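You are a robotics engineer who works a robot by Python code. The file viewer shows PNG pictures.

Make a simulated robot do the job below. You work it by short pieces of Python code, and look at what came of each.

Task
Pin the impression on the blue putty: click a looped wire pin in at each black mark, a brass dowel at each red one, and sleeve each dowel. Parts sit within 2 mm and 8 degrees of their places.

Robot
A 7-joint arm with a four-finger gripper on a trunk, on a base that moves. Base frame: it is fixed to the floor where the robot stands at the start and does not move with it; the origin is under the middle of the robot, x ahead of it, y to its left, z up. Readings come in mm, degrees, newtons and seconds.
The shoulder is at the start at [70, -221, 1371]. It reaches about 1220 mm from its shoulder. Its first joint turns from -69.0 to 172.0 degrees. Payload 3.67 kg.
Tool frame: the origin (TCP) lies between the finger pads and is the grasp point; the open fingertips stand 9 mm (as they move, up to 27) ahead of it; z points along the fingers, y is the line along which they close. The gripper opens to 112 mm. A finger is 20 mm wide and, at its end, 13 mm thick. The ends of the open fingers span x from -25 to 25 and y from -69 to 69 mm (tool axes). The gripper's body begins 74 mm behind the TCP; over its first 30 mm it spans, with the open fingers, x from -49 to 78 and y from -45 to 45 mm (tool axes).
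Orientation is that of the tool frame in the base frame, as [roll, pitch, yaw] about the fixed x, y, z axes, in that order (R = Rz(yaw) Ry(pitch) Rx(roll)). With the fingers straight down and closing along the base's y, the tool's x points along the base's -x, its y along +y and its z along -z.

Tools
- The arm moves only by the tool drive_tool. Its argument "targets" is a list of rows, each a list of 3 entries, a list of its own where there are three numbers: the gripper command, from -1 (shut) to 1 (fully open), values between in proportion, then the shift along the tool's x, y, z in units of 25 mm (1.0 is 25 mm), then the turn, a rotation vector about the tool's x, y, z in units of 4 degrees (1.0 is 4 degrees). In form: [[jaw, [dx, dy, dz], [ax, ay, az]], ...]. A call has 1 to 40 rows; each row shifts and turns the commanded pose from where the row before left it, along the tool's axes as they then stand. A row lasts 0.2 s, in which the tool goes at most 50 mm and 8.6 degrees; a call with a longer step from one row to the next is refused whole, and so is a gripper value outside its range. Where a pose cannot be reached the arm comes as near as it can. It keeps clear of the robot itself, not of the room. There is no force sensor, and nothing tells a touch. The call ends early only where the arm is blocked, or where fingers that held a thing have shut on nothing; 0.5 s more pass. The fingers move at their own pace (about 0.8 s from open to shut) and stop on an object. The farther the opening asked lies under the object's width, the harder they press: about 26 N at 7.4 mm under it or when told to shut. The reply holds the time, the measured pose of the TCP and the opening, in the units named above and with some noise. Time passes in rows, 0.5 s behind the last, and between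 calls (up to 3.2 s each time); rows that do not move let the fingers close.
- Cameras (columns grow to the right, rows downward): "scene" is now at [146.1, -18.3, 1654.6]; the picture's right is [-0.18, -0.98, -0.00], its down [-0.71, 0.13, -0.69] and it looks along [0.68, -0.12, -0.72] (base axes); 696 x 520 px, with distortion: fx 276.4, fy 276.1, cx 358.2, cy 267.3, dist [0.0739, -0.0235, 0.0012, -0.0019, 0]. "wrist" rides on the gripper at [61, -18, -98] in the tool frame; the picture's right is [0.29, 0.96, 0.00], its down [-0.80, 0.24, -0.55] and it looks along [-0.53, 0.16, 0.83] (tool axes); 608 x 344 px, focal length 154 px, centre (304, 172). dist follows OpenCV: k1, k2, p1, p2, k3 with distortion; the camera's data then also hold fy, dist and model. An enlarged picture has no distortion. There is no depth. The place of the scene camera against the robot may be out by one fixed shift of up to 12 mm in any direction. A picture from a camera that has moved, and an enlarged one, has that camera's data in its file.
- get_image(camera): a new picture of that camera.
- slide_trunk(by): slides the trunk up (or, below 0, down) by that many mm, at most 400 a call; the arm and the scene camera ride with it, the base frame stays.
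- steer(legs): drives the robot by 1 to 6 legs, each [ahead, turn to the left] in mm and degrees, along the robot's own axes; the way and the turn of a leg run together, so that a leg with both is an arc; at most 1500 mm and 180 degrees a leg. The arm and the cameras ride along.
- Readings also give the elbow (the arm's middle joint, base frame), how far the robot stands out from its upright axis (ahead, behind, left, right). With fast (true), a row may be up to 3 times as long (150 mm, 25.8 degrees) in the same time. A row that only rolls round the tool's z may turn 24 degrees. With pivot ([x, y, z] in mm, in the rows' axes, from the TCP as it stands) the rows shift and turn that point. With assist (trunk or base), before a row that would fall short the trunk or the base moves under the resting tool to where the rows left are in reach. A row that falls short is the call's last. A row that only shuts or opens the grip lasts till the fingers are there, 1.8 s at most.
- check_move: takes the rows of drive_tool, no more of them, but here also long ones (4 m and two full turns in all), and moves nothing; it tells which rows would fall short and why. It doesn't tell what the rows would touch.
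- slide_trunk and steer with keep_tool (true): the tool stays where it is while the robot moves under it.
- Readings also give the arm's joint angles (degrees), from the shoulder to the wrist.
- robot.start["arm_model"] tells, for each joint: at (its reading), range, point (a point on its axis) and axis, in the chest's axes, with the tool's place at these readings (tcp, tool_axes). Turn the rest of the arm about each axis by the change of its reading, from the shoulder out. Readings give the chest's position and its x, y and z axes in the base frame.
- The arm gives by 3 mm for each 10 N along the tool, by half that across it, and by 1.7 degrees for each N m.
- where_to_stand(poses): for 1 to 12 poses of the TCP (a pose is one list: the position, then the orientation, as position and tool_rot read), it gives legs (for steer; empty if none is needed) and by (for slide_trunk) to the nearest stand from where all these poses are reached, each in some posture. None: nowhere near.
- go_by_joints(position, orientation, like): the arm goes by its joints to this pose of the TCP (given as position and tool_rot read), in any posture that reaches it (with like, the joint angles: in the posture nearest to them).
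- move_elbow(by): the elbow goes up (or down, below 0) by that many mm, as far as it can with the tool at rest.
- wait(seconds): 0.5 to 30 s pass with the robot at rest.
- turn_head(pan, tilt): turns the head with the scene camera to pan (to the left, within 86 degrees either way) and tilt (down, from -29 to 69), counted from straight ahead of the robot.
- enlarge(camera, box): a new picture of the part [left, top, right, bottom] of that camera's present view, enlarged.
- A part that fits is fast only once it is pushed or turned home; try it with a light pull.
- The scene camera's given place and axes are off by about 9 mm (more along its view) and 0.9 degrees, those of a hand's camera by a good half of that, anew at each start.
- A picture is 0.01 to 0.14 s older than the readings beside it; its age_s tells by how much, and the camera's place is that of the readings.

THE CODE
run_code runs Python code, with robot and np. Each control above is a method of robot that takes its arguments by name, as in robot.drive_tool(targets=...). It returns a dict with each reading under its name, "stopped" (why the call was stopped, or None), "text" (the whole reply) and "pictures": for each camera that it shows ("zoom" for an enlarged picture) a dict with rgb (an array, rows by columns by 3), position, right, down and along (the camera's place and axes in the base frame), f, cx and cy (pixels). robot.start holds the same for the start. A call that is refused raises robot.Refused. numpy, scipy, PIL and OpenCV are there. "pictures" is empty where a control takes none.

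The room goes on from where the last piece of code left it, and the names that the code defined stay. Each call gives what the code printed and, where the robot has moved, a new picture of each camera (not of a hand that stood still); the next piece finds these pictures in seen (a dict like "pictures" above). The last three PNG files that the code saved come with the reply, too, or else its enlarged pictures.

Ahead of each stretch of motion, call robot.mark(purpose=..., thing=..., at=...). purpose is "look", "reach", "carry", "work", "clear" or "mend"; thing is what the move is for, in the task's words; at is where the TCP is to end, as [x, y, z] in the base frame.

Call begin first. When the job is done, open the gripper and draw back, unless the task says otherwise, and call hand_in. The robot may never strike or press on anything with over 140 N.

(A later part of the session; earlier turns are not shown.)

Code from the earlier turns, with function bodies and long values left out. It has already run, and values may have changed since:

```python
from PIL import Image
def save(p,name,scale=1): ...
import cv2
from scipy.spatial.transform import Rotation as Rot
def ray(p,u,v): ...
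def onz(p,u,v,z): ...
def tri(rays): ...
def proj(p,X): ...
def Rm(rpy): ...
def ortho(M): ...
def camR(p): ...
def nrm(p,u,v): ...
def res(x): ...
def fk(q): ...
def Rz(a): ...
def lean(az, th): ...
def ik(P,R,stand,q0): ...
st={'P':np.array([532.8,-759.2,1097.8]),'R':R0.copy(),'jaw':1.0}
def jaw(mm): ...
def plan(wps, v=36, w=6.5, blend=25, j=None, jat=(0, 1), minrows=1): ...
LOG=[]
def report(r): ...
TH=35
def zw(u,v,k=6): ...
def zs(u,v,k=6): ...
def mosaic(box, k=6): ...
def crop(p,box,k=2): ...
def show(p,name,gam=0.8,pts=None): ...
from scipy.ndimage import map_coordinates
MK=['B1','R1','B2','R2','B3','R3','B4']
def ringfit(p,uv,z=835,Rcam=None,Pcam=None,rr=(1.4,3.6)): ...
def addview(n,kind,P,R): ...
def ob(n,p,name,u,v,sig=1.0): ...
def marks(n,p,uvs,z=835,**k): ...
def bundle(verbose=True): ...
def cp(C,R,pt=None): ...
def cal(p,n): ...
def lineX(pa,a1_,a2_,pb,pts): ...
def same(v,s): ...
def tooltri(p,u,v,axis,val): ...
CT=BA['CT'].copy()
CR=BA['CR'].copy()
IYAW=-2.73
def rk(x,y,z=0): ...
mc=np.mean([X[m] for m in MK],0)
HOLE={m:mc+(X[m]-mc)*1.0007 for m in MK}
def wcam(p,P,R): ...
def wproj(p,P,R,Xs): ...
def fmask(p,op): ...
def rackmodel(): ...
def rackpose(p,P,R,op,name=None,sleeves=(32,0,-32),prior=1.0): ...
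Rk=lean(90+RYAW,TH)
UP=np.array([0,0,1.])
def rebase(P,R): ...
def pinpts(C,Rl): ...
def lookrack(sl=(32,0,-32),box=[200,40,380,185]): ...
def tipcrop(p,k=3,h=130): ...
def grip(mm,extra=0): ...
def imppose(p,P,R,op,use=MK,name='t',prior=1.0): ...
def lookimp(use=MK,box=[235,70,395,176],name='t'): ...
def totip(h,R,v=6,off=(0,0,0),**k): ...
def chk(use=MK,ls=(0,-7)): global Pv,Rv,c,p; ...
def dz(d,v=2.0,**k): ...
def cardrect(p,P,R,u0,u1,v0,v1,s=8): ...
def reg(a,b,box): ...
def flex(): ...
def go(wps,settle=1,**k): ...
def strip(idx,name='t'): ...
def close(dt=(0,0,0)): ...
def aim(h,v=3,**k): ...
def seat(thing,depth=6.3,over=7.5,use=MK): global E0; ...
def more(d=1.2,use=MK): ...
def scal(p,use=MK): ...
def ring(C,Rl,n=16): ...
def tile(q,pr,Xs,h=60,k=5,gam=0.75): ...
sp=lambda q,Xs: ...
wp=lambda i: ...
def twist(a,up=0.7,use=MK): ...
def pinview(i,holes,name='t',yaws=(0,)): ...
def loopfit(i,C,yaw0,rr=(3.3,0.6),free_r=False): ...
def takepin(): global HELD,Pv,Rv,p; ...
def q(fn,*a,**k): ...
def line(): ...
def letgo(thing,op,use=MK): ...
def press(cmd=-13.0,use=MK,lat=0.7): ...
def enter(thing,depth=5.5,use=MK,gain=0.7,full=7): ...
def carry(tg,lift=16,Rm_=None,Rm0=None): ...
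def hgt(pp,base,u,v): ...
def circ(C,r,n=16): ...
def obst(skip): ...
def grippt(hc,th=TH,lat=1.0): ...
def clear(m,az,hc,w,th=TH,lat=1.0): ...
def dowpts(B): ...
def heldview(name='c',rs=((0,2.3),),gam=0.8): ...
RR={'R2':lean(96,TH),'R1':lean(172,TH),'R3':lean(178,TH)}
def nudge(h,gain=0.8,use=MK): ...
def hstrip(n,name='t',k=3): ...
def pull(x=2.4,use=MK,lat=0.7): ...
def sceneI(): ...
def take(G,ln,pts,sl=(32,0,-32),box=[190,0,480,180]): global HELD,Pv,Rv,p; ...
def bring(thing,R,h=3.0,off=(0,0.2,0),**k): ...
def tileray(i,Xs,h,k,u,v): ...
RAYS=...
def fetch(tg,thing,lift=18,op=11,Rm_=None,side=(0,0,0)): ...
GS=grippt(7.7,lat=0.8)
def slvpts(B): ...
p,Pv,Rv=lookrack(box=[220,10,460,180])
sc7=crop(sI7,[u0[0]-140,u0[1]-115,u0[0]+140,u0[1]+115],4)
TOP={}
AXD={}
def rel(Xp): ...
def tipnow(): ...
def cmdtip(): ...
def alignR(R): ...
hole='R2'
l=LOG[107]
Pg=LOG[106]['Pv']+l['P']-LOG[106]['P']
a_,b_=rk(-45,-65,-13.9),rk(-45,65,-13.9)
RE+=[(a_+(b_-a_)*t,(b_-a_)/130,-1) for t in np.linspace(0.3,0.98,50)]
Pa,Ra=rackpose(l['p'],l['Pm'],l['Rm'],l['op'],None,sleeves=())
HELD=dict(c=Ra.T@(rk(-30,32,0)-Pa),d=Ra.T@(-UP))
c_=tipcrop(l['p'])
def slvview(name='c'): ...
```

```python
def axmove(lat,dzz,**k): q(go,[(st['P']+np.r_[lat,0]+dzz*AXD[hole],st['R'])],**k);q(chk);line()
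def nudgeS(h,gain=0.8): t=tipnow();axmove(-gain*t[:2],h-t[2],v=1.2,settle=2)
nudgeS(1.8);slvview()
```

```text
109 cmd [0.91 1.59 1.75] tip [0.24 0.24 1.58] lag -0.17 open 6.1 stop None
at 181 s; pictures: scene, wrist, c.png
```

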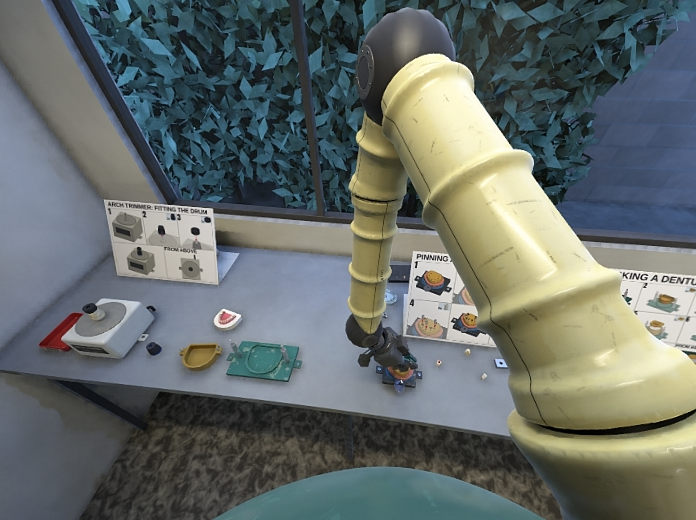

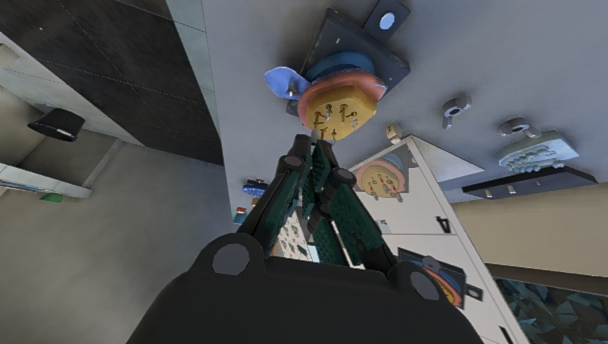

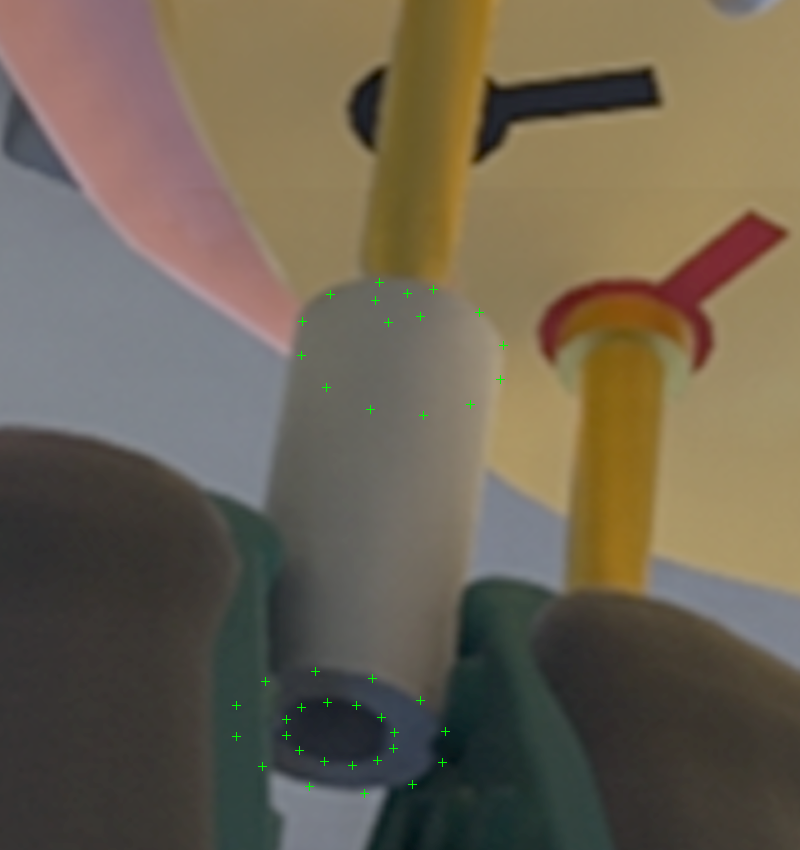

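```python
def hstripS(n,name='t',k=3.4):
    ims=[]
    for i in range(len(LOG)-n,len(LOG)):
        p_=LOG[i]['p'];u=wproj(p_,np.zeros(3),np.eye(3),HELD['c'])[0].round();c_=crop(p_,[u[0]-45,u[1]-125,u[0]+45,u[1]+125],k)
        im=np.ascontiguousarray((255*(c_['rgb']/255.)**0.7).astype(np.uint8));cv2.putText(im,str(i),(3,20),0,0.7,(255,255,255),1);ims.append(im)
    Image.fromarray(np.hstack(ims)).save(name+'.png')
def slide():
    robot.mark(purpose='work',thing='sleeve',at=cp(TOP[hole]-16.5*AXD[hole],st['R'],HELD['tip'])[0].tolist())
    for zc,v in((-3.5,1.8),(-9.5,3),(-15.5,3)):
        t=tipnow();axmove(-0.6*t[:2],zc-cmdtip()[2],v=v,settle=1);t=tipnow()
        if t[2]>zc+2.7 or np.abs(t[:2]).max()>0.9: print('CHECK');return False
    return True
n0=len(LOG);ok=slide();hstripS(len(LOG)-n0+1)
```

```text
110 cmd [ 0.77  1.44 -3.5 ] tip [ 0.38  0.42 -4.37] lag -0.88 open 6.1 stop None
111 cmd [ 0.54  1.19 -9.5 ] tip [  0.53   0.03 -10.09] lag -0.59 open 6.1 stop None
112 cmd [  0.22   1.17 -15.5 ] tip [ -0.39   0.54 -15.1 ] lag 0.39 open 6.1 stop None
at 184 s; pictures: scene, wrist, c.png, t.png
```

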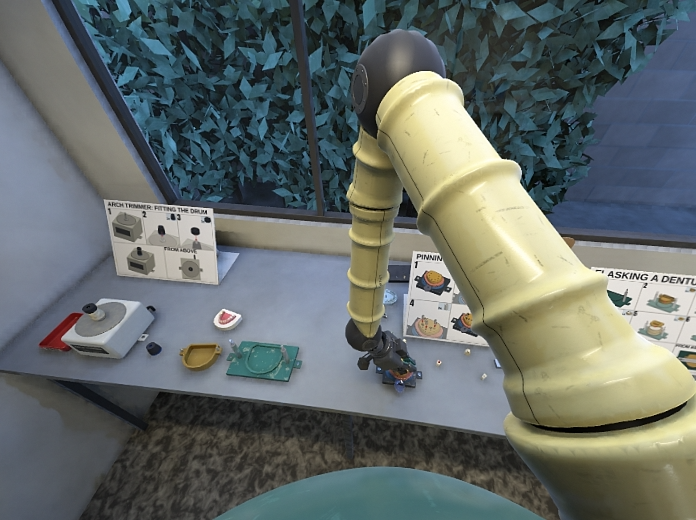

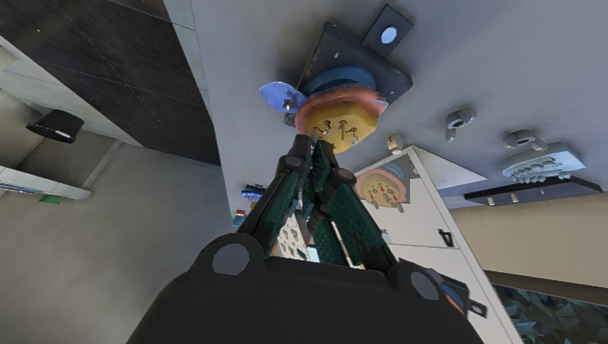

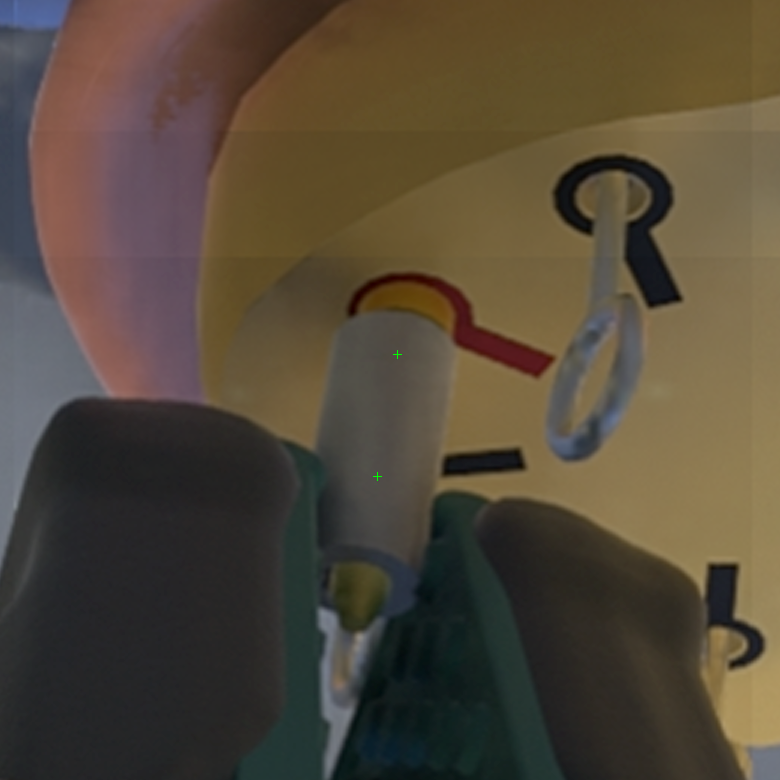

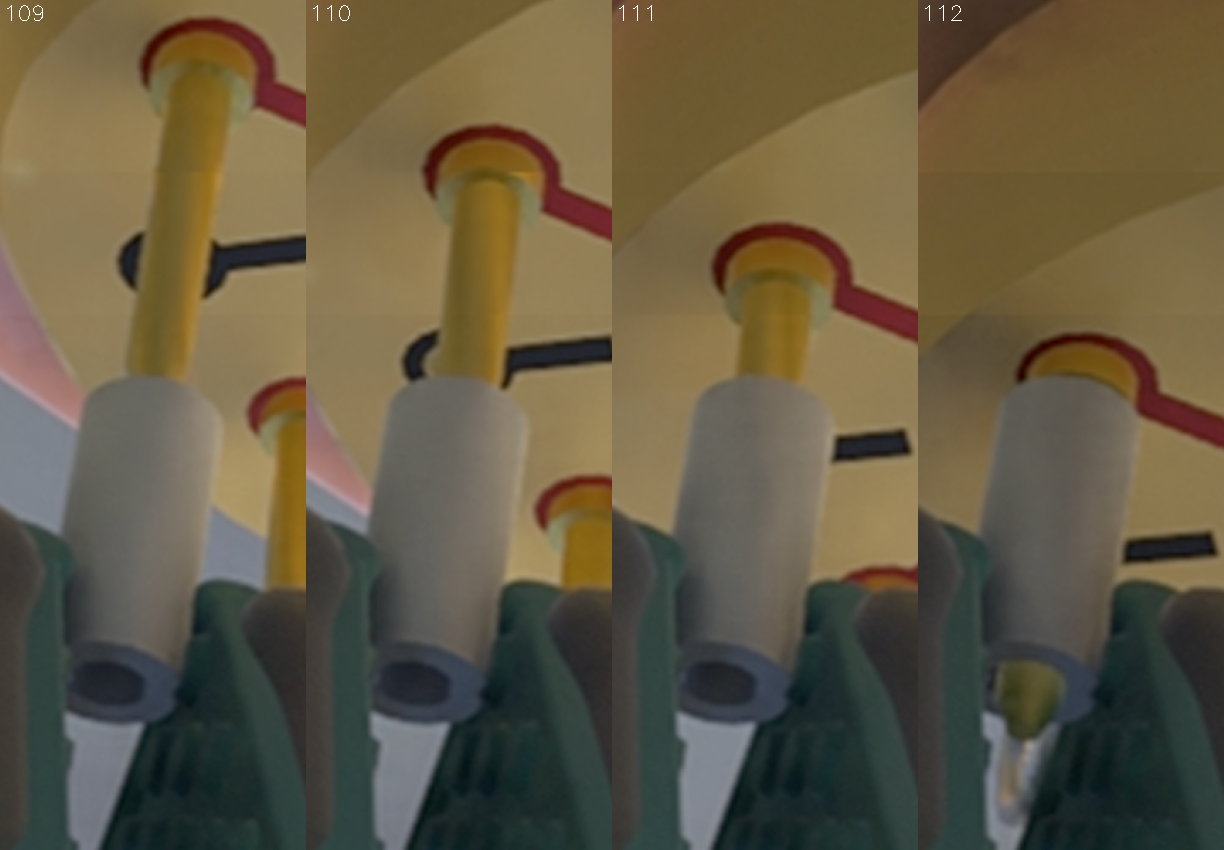

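```python
def room(P,R,w):
    pts,rad=obst(hole);Q=(pts-P)@R;best=1e9
    for x0,x1 in((5,25),(-25,-5)):
        dx=np.maximum(0,np.maximum(x0-Q[:,0],Q[:,0]-x1));dzz=np.maximum(0,Q[:,2]-27);dy=np.maximum(0,np.abs(Q[:,1])-(w/2+13+0.25*np.clip(27-Q[:,2],0,35)))
        best=min(best,(np.sqrt(dx**2+dy**2+dzz**2)-rad).min())
    return round(float(best),2)
print([(d,room(Pv-d*AXD[hole],Rv,11)) for d in(0,1.4,2.4,3.4)])
```

```text
[(0, 2.99), (1.4, 1.84), (2.4, 1.02), (3.4, 0.2)]
at 184 s; pictures: none, as the robot has not moved
```

```python
axmove([0.2,0],-20.5-cmdtip()[2],v=2.6,settle=1);print('room',room(Pv,Rv,6))
pull(2.0,lat=0);hstripS(3)
```

```text
113 cmd [  0.42   1.17 -20.5 ] tip [ -0.27   0.41 -16.44] lag 4.07 open 6.1 stop None
room 1.85
114 cmd [  0.59   1.45 -14.44] tip [  0.08   0.47 -14.55] lag -0.12 open 6.1 stop None
  rose 1.88
at 186 s; pictures: scene, wrist, c.png, t.png
```

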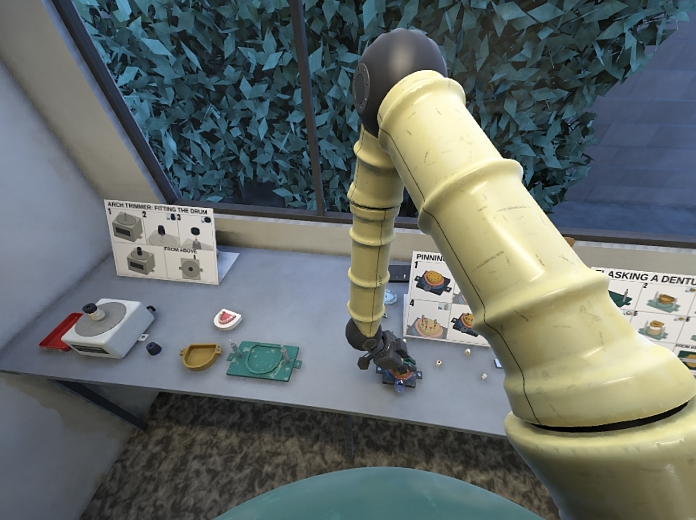

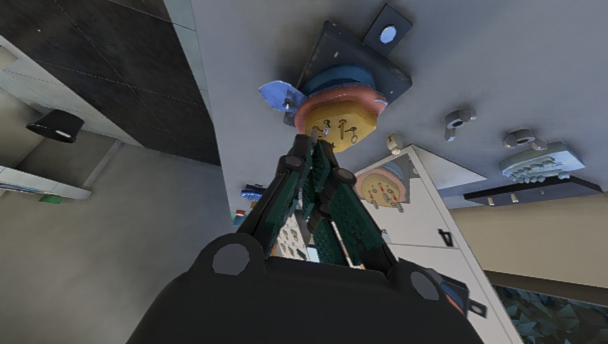

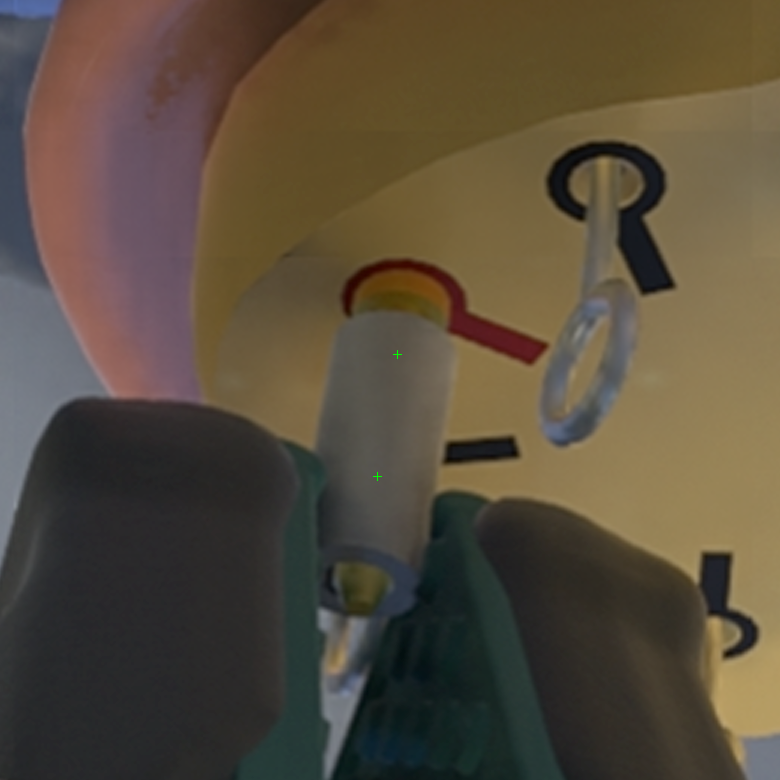

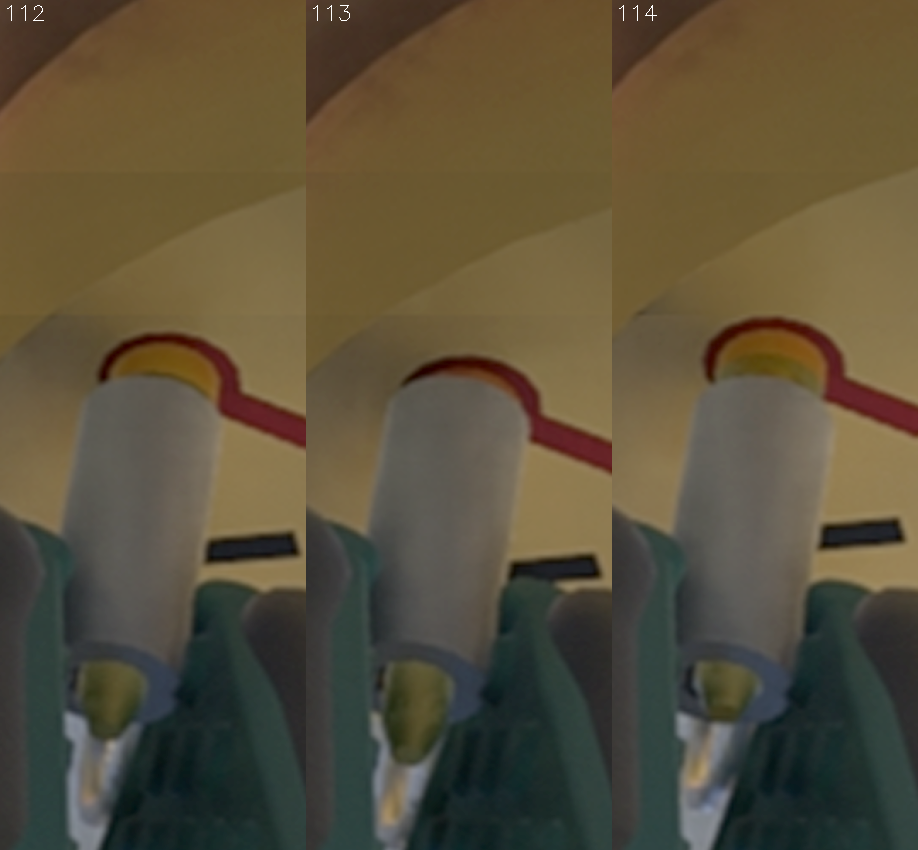

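```python
axmove([0.1,0],1.5-cmdtip()[2],v=4,settle=2);slvview()
```

```text
115 cmd [0.69 1.45 1.5 ] tip [-0.01  0.86 -0.44] lag -1.95 open 6.1 stop None
at 188 s; pictures: scene, wrist, c.png
```

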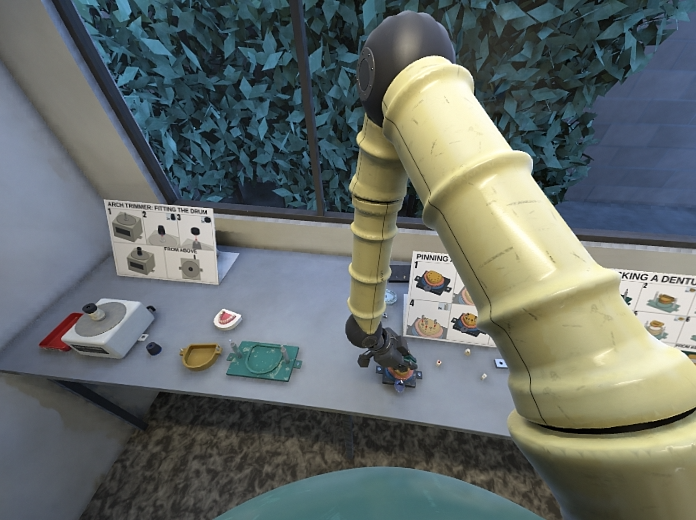

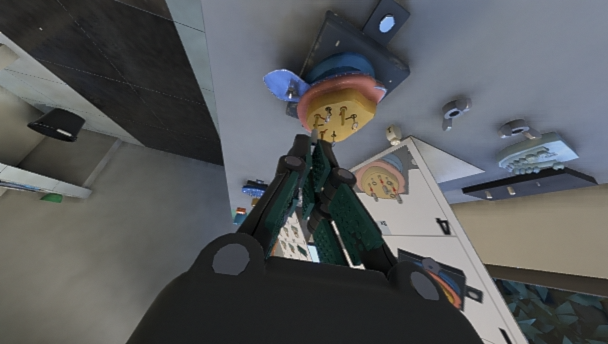

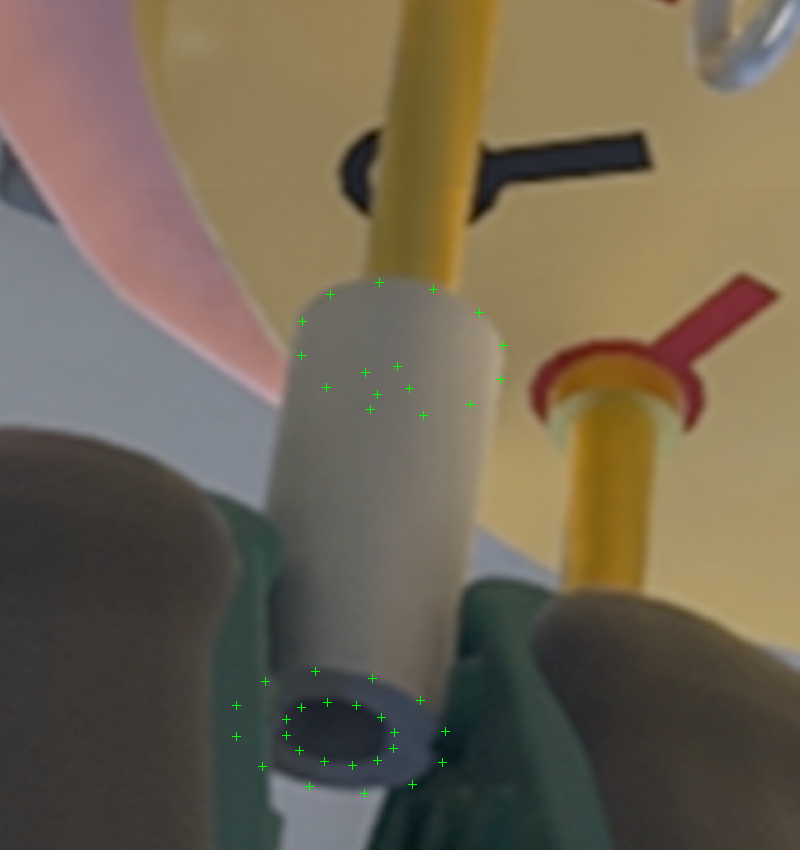

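```python
axmove([0,-0.3],-5-cmdtip()[2],v=2.5,settle=0)
if tipnow()[2]<-2.2:
    axmove([0,0],-21.3-cmdtip()[2],v=3.5,settle=1);print('room',room(Pv,Rv,6))
    pull(0.4,lat=0)
hstripS(4)
```

```text
116 cmd [ 0.69  1.15 -5.  ] tip [ 0.31  0.1  -5.96] lag -0.96 open 6.1 stop None
117 cmd [  0.69   1.15 -21.3 ] tip [  0.29   0.11 -16.63] lag 4.67 open 6.1 stop None
room 1.46
118 cmd [  0.84   1.39 -16.23] tip [  0.35   0.18 -16.43] lag -0.2 open 6.1 stop None
  rose 0.2
at 192 s; pictures: scene, wrist, c.png, t.png
```

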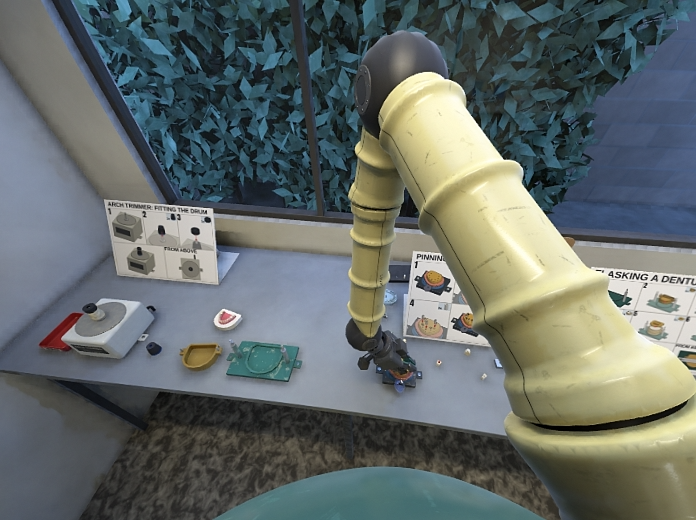

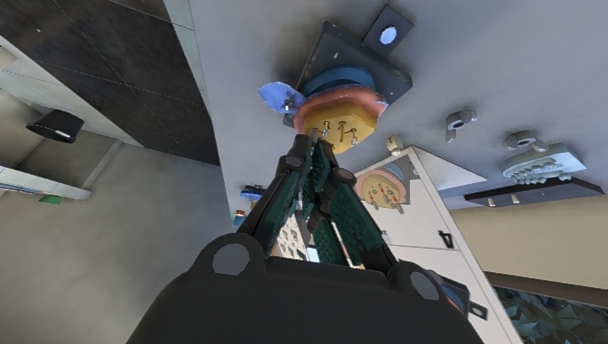

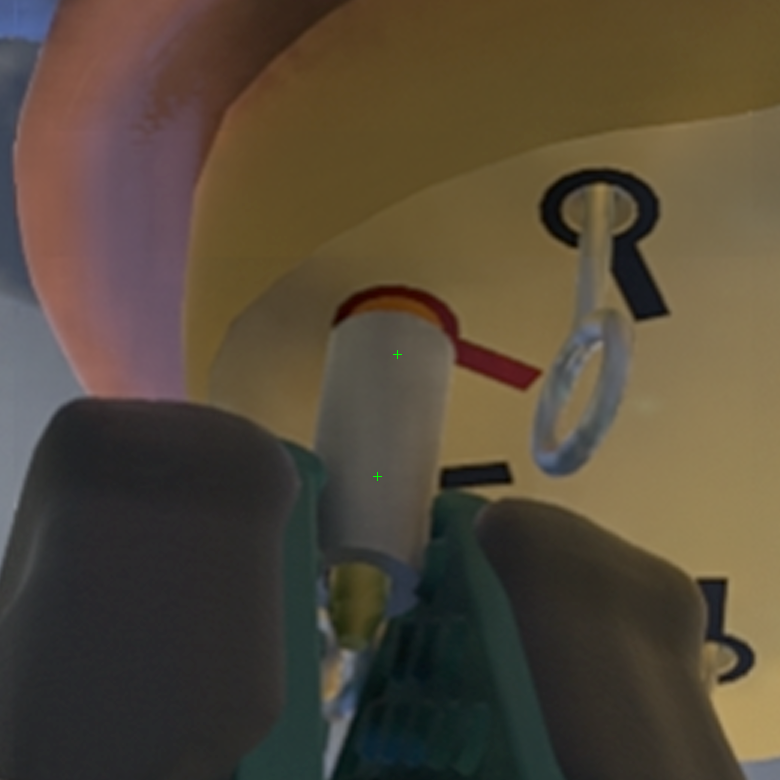

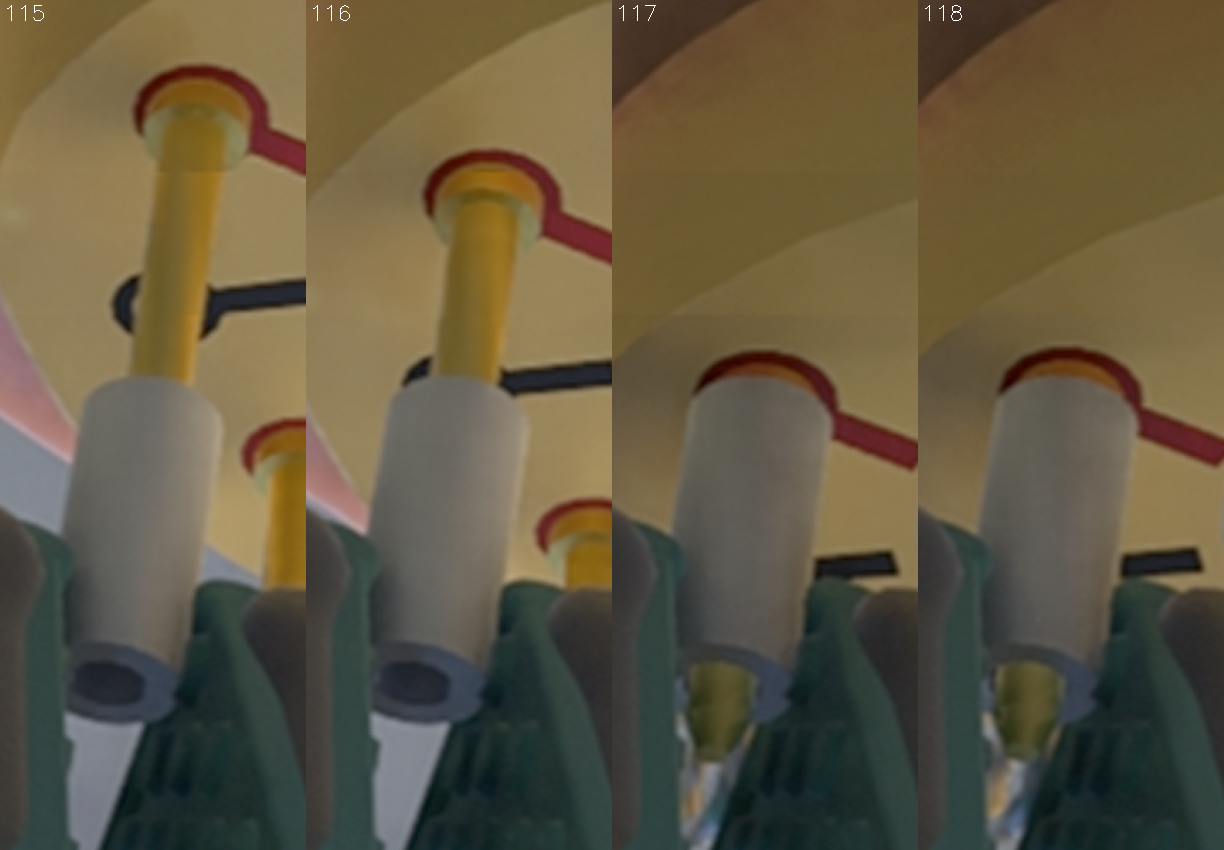

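```python
letgo('sleeve',11)
def seatpts(m): return np.vstack([circ(HOLE[m]+1.4*UP,3,8),circ(HOLE[m]+14.4*UP,3,8),circ(HOLE[m]+17.9*UP,0.7,4)])
Image.fromarray(tile(p,wp(len(LOG)-1),seatpts(hole),75,5)).save('c.png')
```

```text
119 cmd [  0.84   1.39 -16.23] tip [  0.54  -0.05 -16.59] lag -0.36 open 10.9 stop None
  sprang -0.16
at 193 s; pictures: scene, wrist, c.png
```

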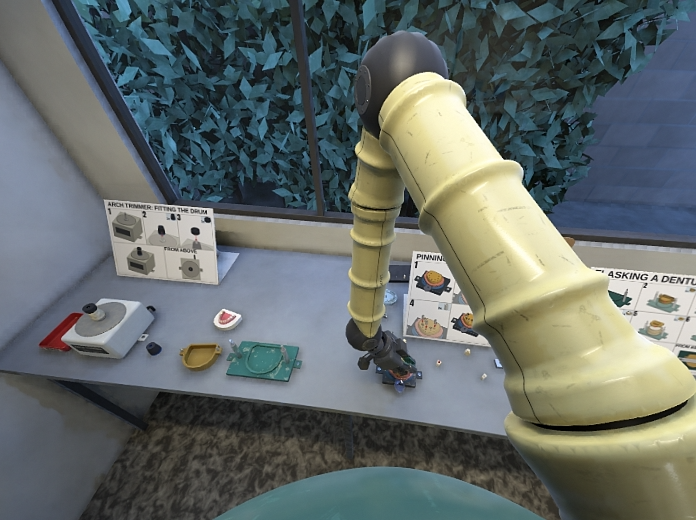

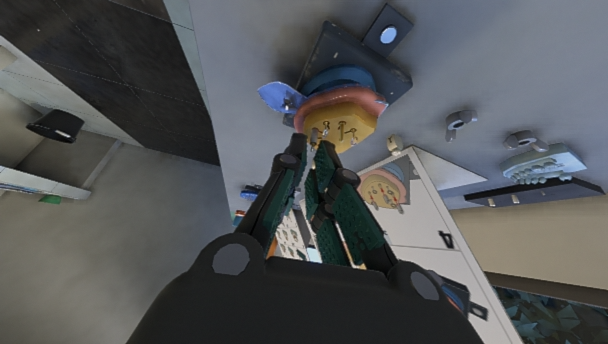

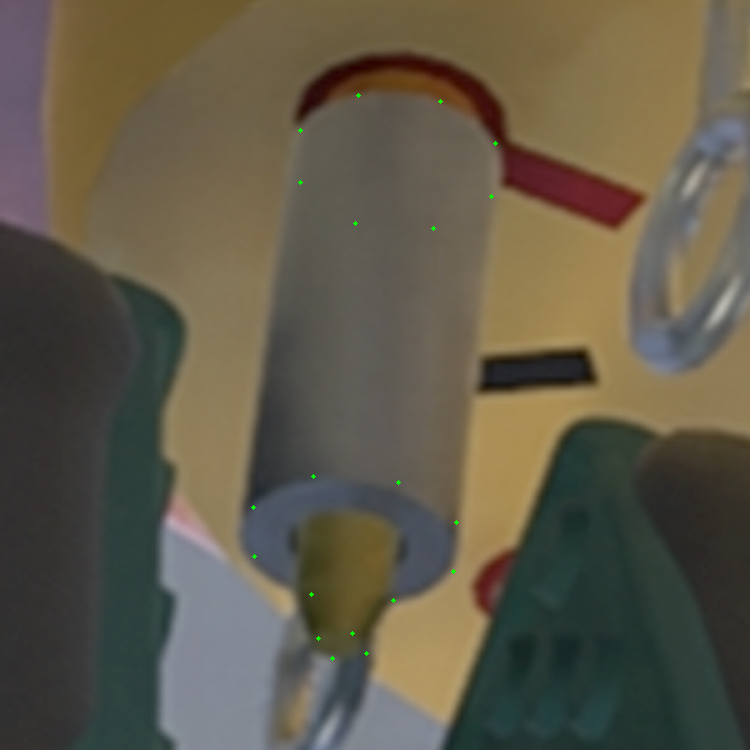

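```python
EOFF=np.array([1.0,-0.6,-0.5]);GS=grippt(7.9,lat=0.8)
L=rk(-30,0,0);fetch(cp(L,Rk,GS),'sleeve',lift=20,op=14.5)
p,Pv,Rv=lookrack(sl=(0,-32),box=[220,0,500,180]);print('base in tool',Rv.T@(L-Pv),GS)
c=tipcrop(p);show(c,'t',0.7,pts=wproj(c,Pv,Rv,slvpts(L)))
def sceneC():
    s_=scal(zs(398,369,16));u0=proj(s_,mc+8*UP).round();c_=crop(s_,[u0[0]-140,u0[1]-115,u0[0]+140,u0[1]+115],3);show(c_,'s',pts=sp(c_,[TOP['R1'],TOP['R3']]+[HOLE[m]+10.3*UP for m in MK if m[0]=='B']));return c_
sc8=sceneC()
```

```text
# 120 t 197.8 stopped None pos [1153.7  -77.   856.5] err [ 1.72 -1.09 -0.78] rot err [ 0.01 -0.08  0.09] open 13.7 q [95.7, 8.0, 16.2, 59.7, 116.8, 61.7, -40.2] elbow [849.1, -99.6, 1388.0] chest [209.9, 26.1, 1370.3]
rack fit n 157 med 0.02 vs reading [ 0.28  1.19 -0.8 ] [-0.1 -0.1 -0.1]
vision-command [ 2.    0.1  -1.57] [-0.09 -0.18 -0.01]
base in tool [27.81 -1.18 33.36] [28.88  0.   33.93]
scene shift [-1.35  1.38] [0.23 0.18]
at 198 s; pictures: scene, wrist, t.png, s.png
```

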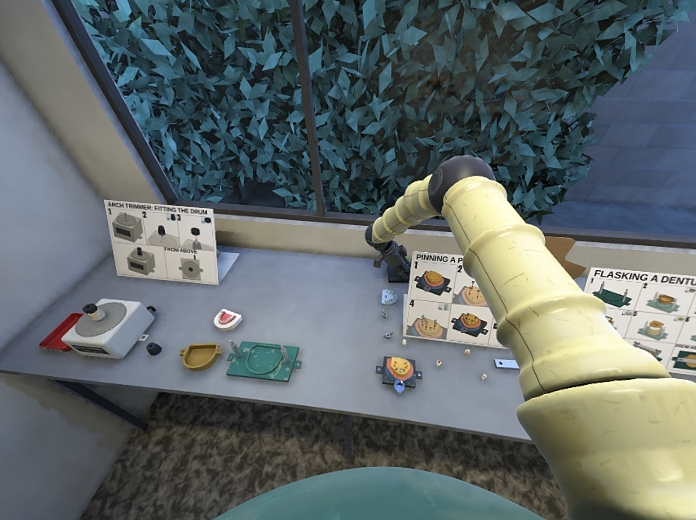

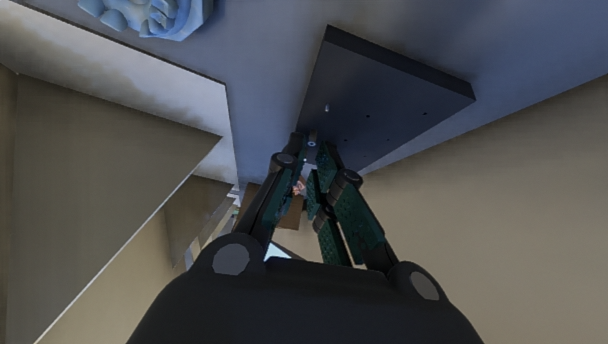

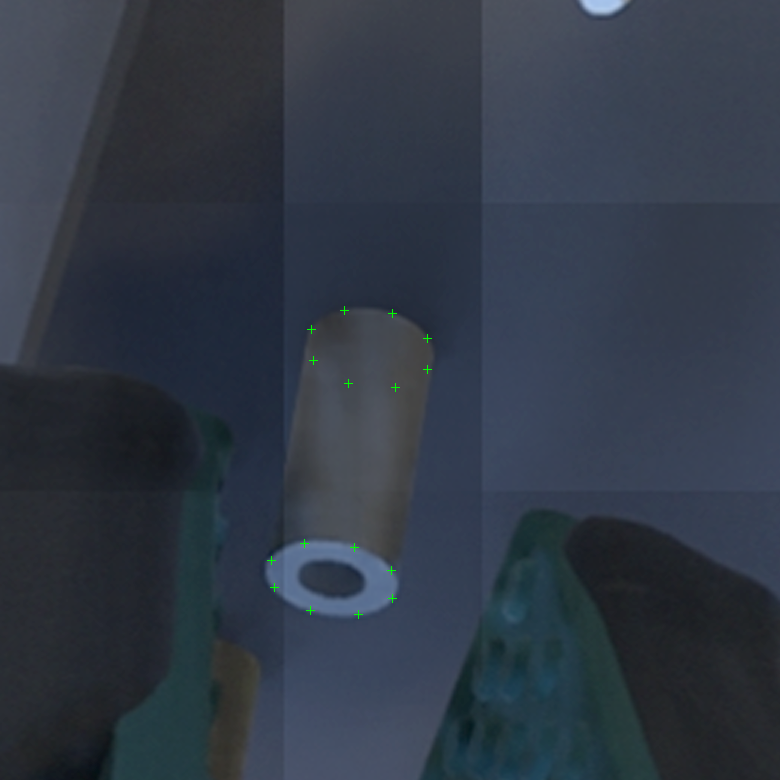

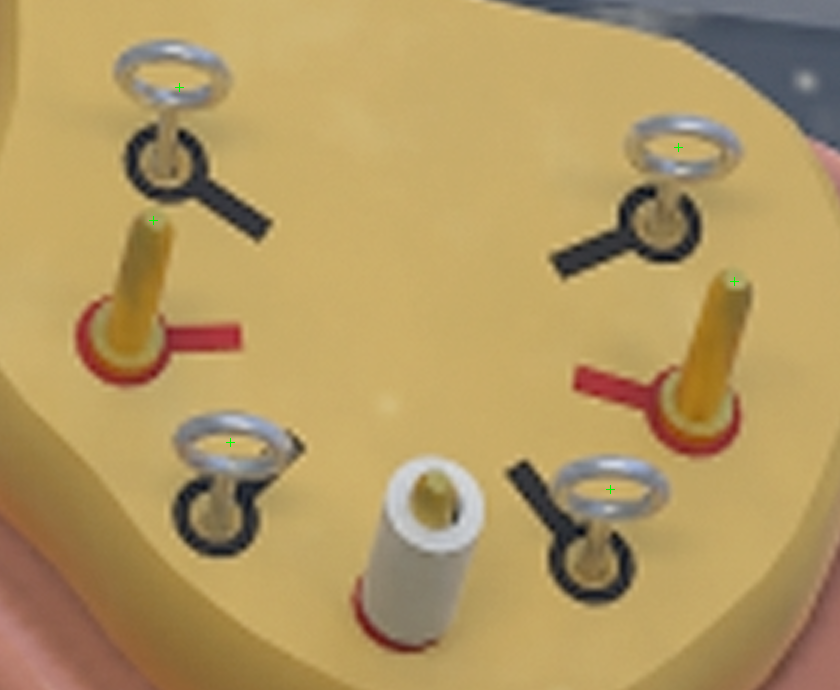

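```python
from scipy.optimize import minimize
def pinfit(m,idx,x0=None):
    ph=np.radians(np.arange(0,360,5));use=np.sin(ph)>-0.8;imgs={i:cv2.GaussianBlur(LOG[i]['p']['rgb'].astype(np.float32),(0,0),0.6) for i in idx};ms={i:fmask(LOG[i]['p'],LOG[i]['op']) for i in idx}
    def outl(x,i):
        l=LOG[i];C=HOLE[m]+x[:3];a=C-(HOLE[m]-3.5*UP);a/=np.linalg.norm(a);Rl=Rot.from_rotvec(np.cross(UP,a)).as_matrix()@Rz(IYAW+x[3])
        u=wproj(l['p'],l['Pv'],l['Rv'],C+(Rl@np.array([0*ph,3.2*np.cos(ph),3.2*np.sin(ph)])).T);t=np.roll(u,-1,0)-np.roll(u,1,0);t/=np.linalg.norm(t,axis=1)[:,None];n=np.c_[-t[:,1],t[:,0]];n*=np.sign(((u-u.mean(0))*n).sum())
        sc=l['p']['f']/((l['Rv'].T@(C-l['Pv'])-CT)@CR)[2];return u+n*0.6*sc,n
    def score(x):
        s=0
        for i in idx:
            u,n=outl(x,i);a=u+0.8*n;b=u-0.8*n
            s-=np.sqrt(np.sqrt(sum((map_coordinates(imgs[i][...,k],[a[:,1],a[:,0]],order=1)-map_coordinates(imgs[i][...,k],[b[:,1],b[:,0]],order=1))**2 for k in range(3))))[use].mean()
        return s
    best=None
    for s0 in ([0,0,10.3,0],[0.7,0.4,10.3,0],[0.4,0.3,11,0],[0,0,10.3,3],[0.7,0.4,10.3,-3]):
        r_=minimize(score,s0,method='Nelder-Mead',options=dict(initial_simplex=np.array(s0)+np.r_[np.zeros((1,4)),np.diag([.2,.2,.2,2])],xatol=0.01,fatol=1e-3))
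        if best is None or r_.fun<best.fun: best=r_
    x=best.x;ims=[]
    for i in idx:
        u,n=outl(x,i);mm=u.mean(0).round();c_=crop(LOG[i]['p'],[mm[0]-38,mm[1]-38,mm[0]+38,mm[1]+38],3);im=np.ascontiguousarray((255*(c_['rgb']/255.)**0.7).astype(np.uint8))
        for a in u[::3]: cv2.circle(im,(int(round((a[0]-mm[0]+38)*3)),int(round((a[1]-mm[1]+38)*3))),1,(0,255,0),-1)
        ims.append(im)
    print(m,'dx,dy,height,yaw',x,'lean',np.degrees(np.hypot(*x[:2])/(x[2]+3.5)).round(1));return np.hstack(ims)
Image.fromarray(np.vstack([pinfit('B1',[83,85,110,119,91,96]),pinfit('B2',[83,85,110,119,91,101]),pinfit('B3',[63,65,92,96,99,105]),pinfit('B4',[69,108,109,99,101,105])])).save('t.png')
```

```text
B1 dx,dy,height,yaw [ 0.46  0.5  10.85 -0.26] lean 2.7
B2 dx,dy,height,yaw [-0.14 -0.15 10.13  1.18] lean 0.9
B3 dx,dy,height,yaw [ 0.03 -0.03 10.32  3.26] lean 0.2
B4 dx,dy,height,yaw [ 0.11 -0.43 10.08  1.56] lean 1.9
at 198 s; pictures: t.png
```

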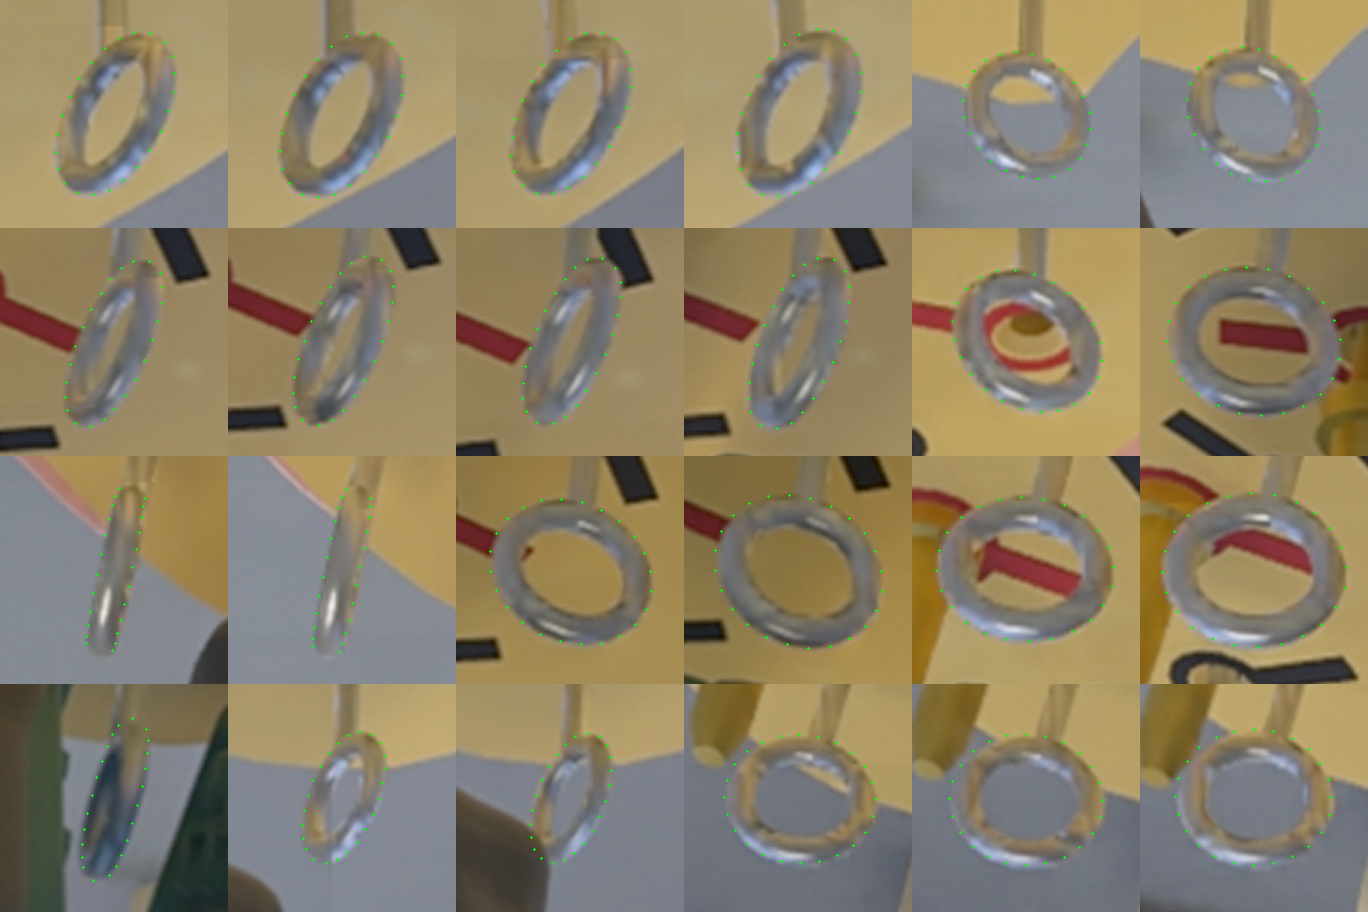

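```python
idx=[69,72,73,74,75,76,77,78,79,80,83]
ims=[tile(LOG[i]['p'],wp(i),ring(HOLE['B1']+10.3*UP,Rz(IYAW))[:-1],42,3) for i in idx]+[np.zeros((252,252,3),np.uint8)]
Image.fromarray(np.vstack([np.hstack(ims[:6]),np.hstack(ims[6:])])).save('t.png')
for i in idx: loopfit(i,HOLE['B1']+11*UP,IYAW,rr=(3.2,0.6))
```

```text
69 side,up,yaw,R,r [ 0.18 -0.55 -1.62  3.2   0.6 ] e1 [-0.97 -0.23  0.  ]
72 side,up,yaw,R,r [ 0.12 -0.51 -0.58  3.2   0.6 ] e1 [-0.93 -0.36  0.  ]
73 side,up,yaw,R,r [ 0.12 -0.54 -1.24  3.2   0.6 ] e1 [-0.93 -0.36  0.  ]
74 side,up,yaw,R,r [ 0.04 -0.51  1.09  3.2   0.6 ] e1 [-0.93 -0.36  0.  ]
75 side,up,yaw,R,r [ 0.07 -0.52  0.45  3.2   0.6 ] e1 [-0.94 -0.35  0.  ]
76 side,up,yaw,R,r [-0.62 -0.24  0.61  3.2   0.6 ] e1 [-0.94 -0.35  0.  ]
77 side,up,yaw,R,r [-0.61 -0.25 -0.39  3.2   0.6 ] e1 [-0.93 -0.36  0.  ]
78 side,up,yaw,R,r [-0.64 -0.24  0.31  3.2   0.6 ] e1 [-0.93 -0.36  0.  ]
79 side,up,yaw,R,r [-0.6  -0.2  -0.21  3.2   0.6 ] e1 [-0.93 -0.36  0.  ]
80 side,up,yaw,R,r [-0.64 -0.25  0.49  3.2   0.6 ] e1 [-0.93 -0.36  0.  ]
83 side,up,yaw,R,r [-0.7  -0.19 -0.87  3.2   0.6 ] e1 [-0.83 -0.56  0.  ]
at 198 s; pictures: t.png
```

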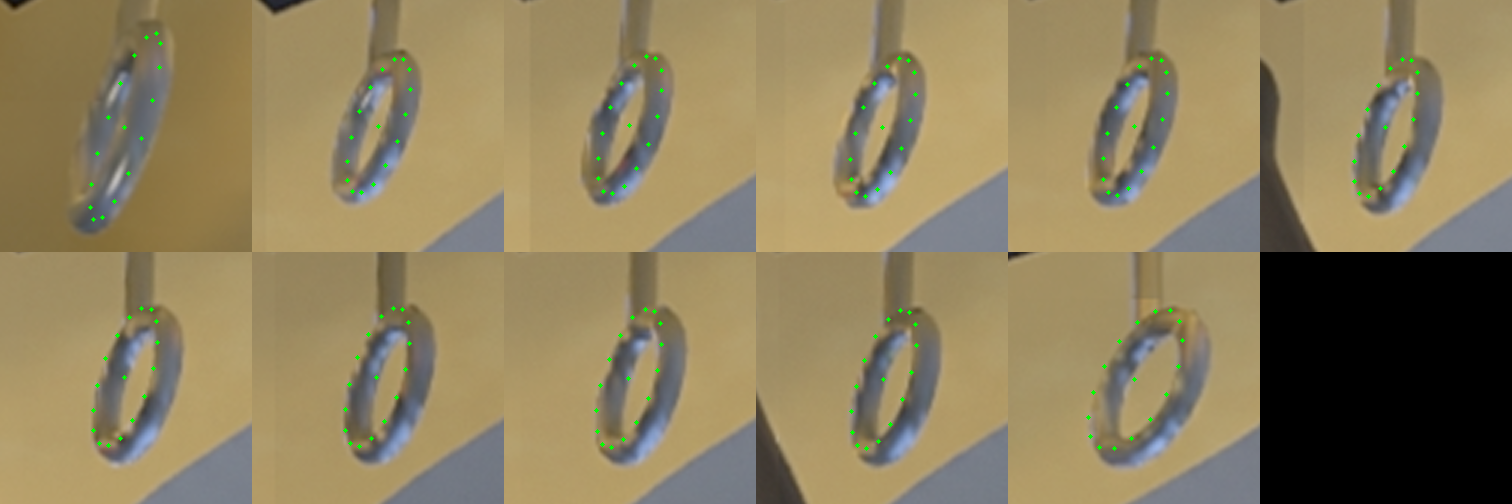

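```python
take(GS,0,slvpts,sl=(),box=[220,0,500,180]);HELD['d'][1]=0;hole='R3'
if 4<LOG[-1]['op']<7.5:
    bring('sleeve',alignR(RR[hole]),h=0,off=TOP[hole]-HOLE[hole]+4.8*AXD[hole]+[1.6,2.3,0],Rm0=lean(98,TH),Rm_=lean(145,TH));q(chk);line();slvview()
```

```text
# 121 t 198.7 stopped None pos [1151.9  -77.7  857.1] err [ 0.77 -1.32 -0.99] rot err [ 0.11 -0.16  0.14] open 6.0 q [95.9, 8.0, 16.2, 60.1, 116.7, 61.7, -40.1] elbow [851.3, -100.3, 1390.3] chest [209.7, 26.3, 1370.3]
rack fit n 146 med 0.01 vs reading [ 0.77  1.65 -0.49] [-0.16 -0.04 -0.13]
vision-command [ 1.55  0.32 -1.47] [-0.05 -0.19  0.01]
base in tool [28.43  0.13 34.04] [28.88  0.   33.93]
# 122 t 204.5 stopped None pos [757.7 -63.4 914.1] err [ 1.03 -3.04 -0.7 ] rot err [-0.19 -0.15  0.15] open 6.0 q [113.0, 2.6, 6.0, 139.2, 15.8, 62.1, 2.8] elbow [816.4, -64.8, 1540.7] chest [208.3, 26.8, 1370.9]
122 cmd [1.6 2.3 4.8] tip [ 0.6  -1.24  4.3 ] lag -0.48 open 6.0 stop None
at 205 s; pictures: scene, wrist, t.png, c.png
```

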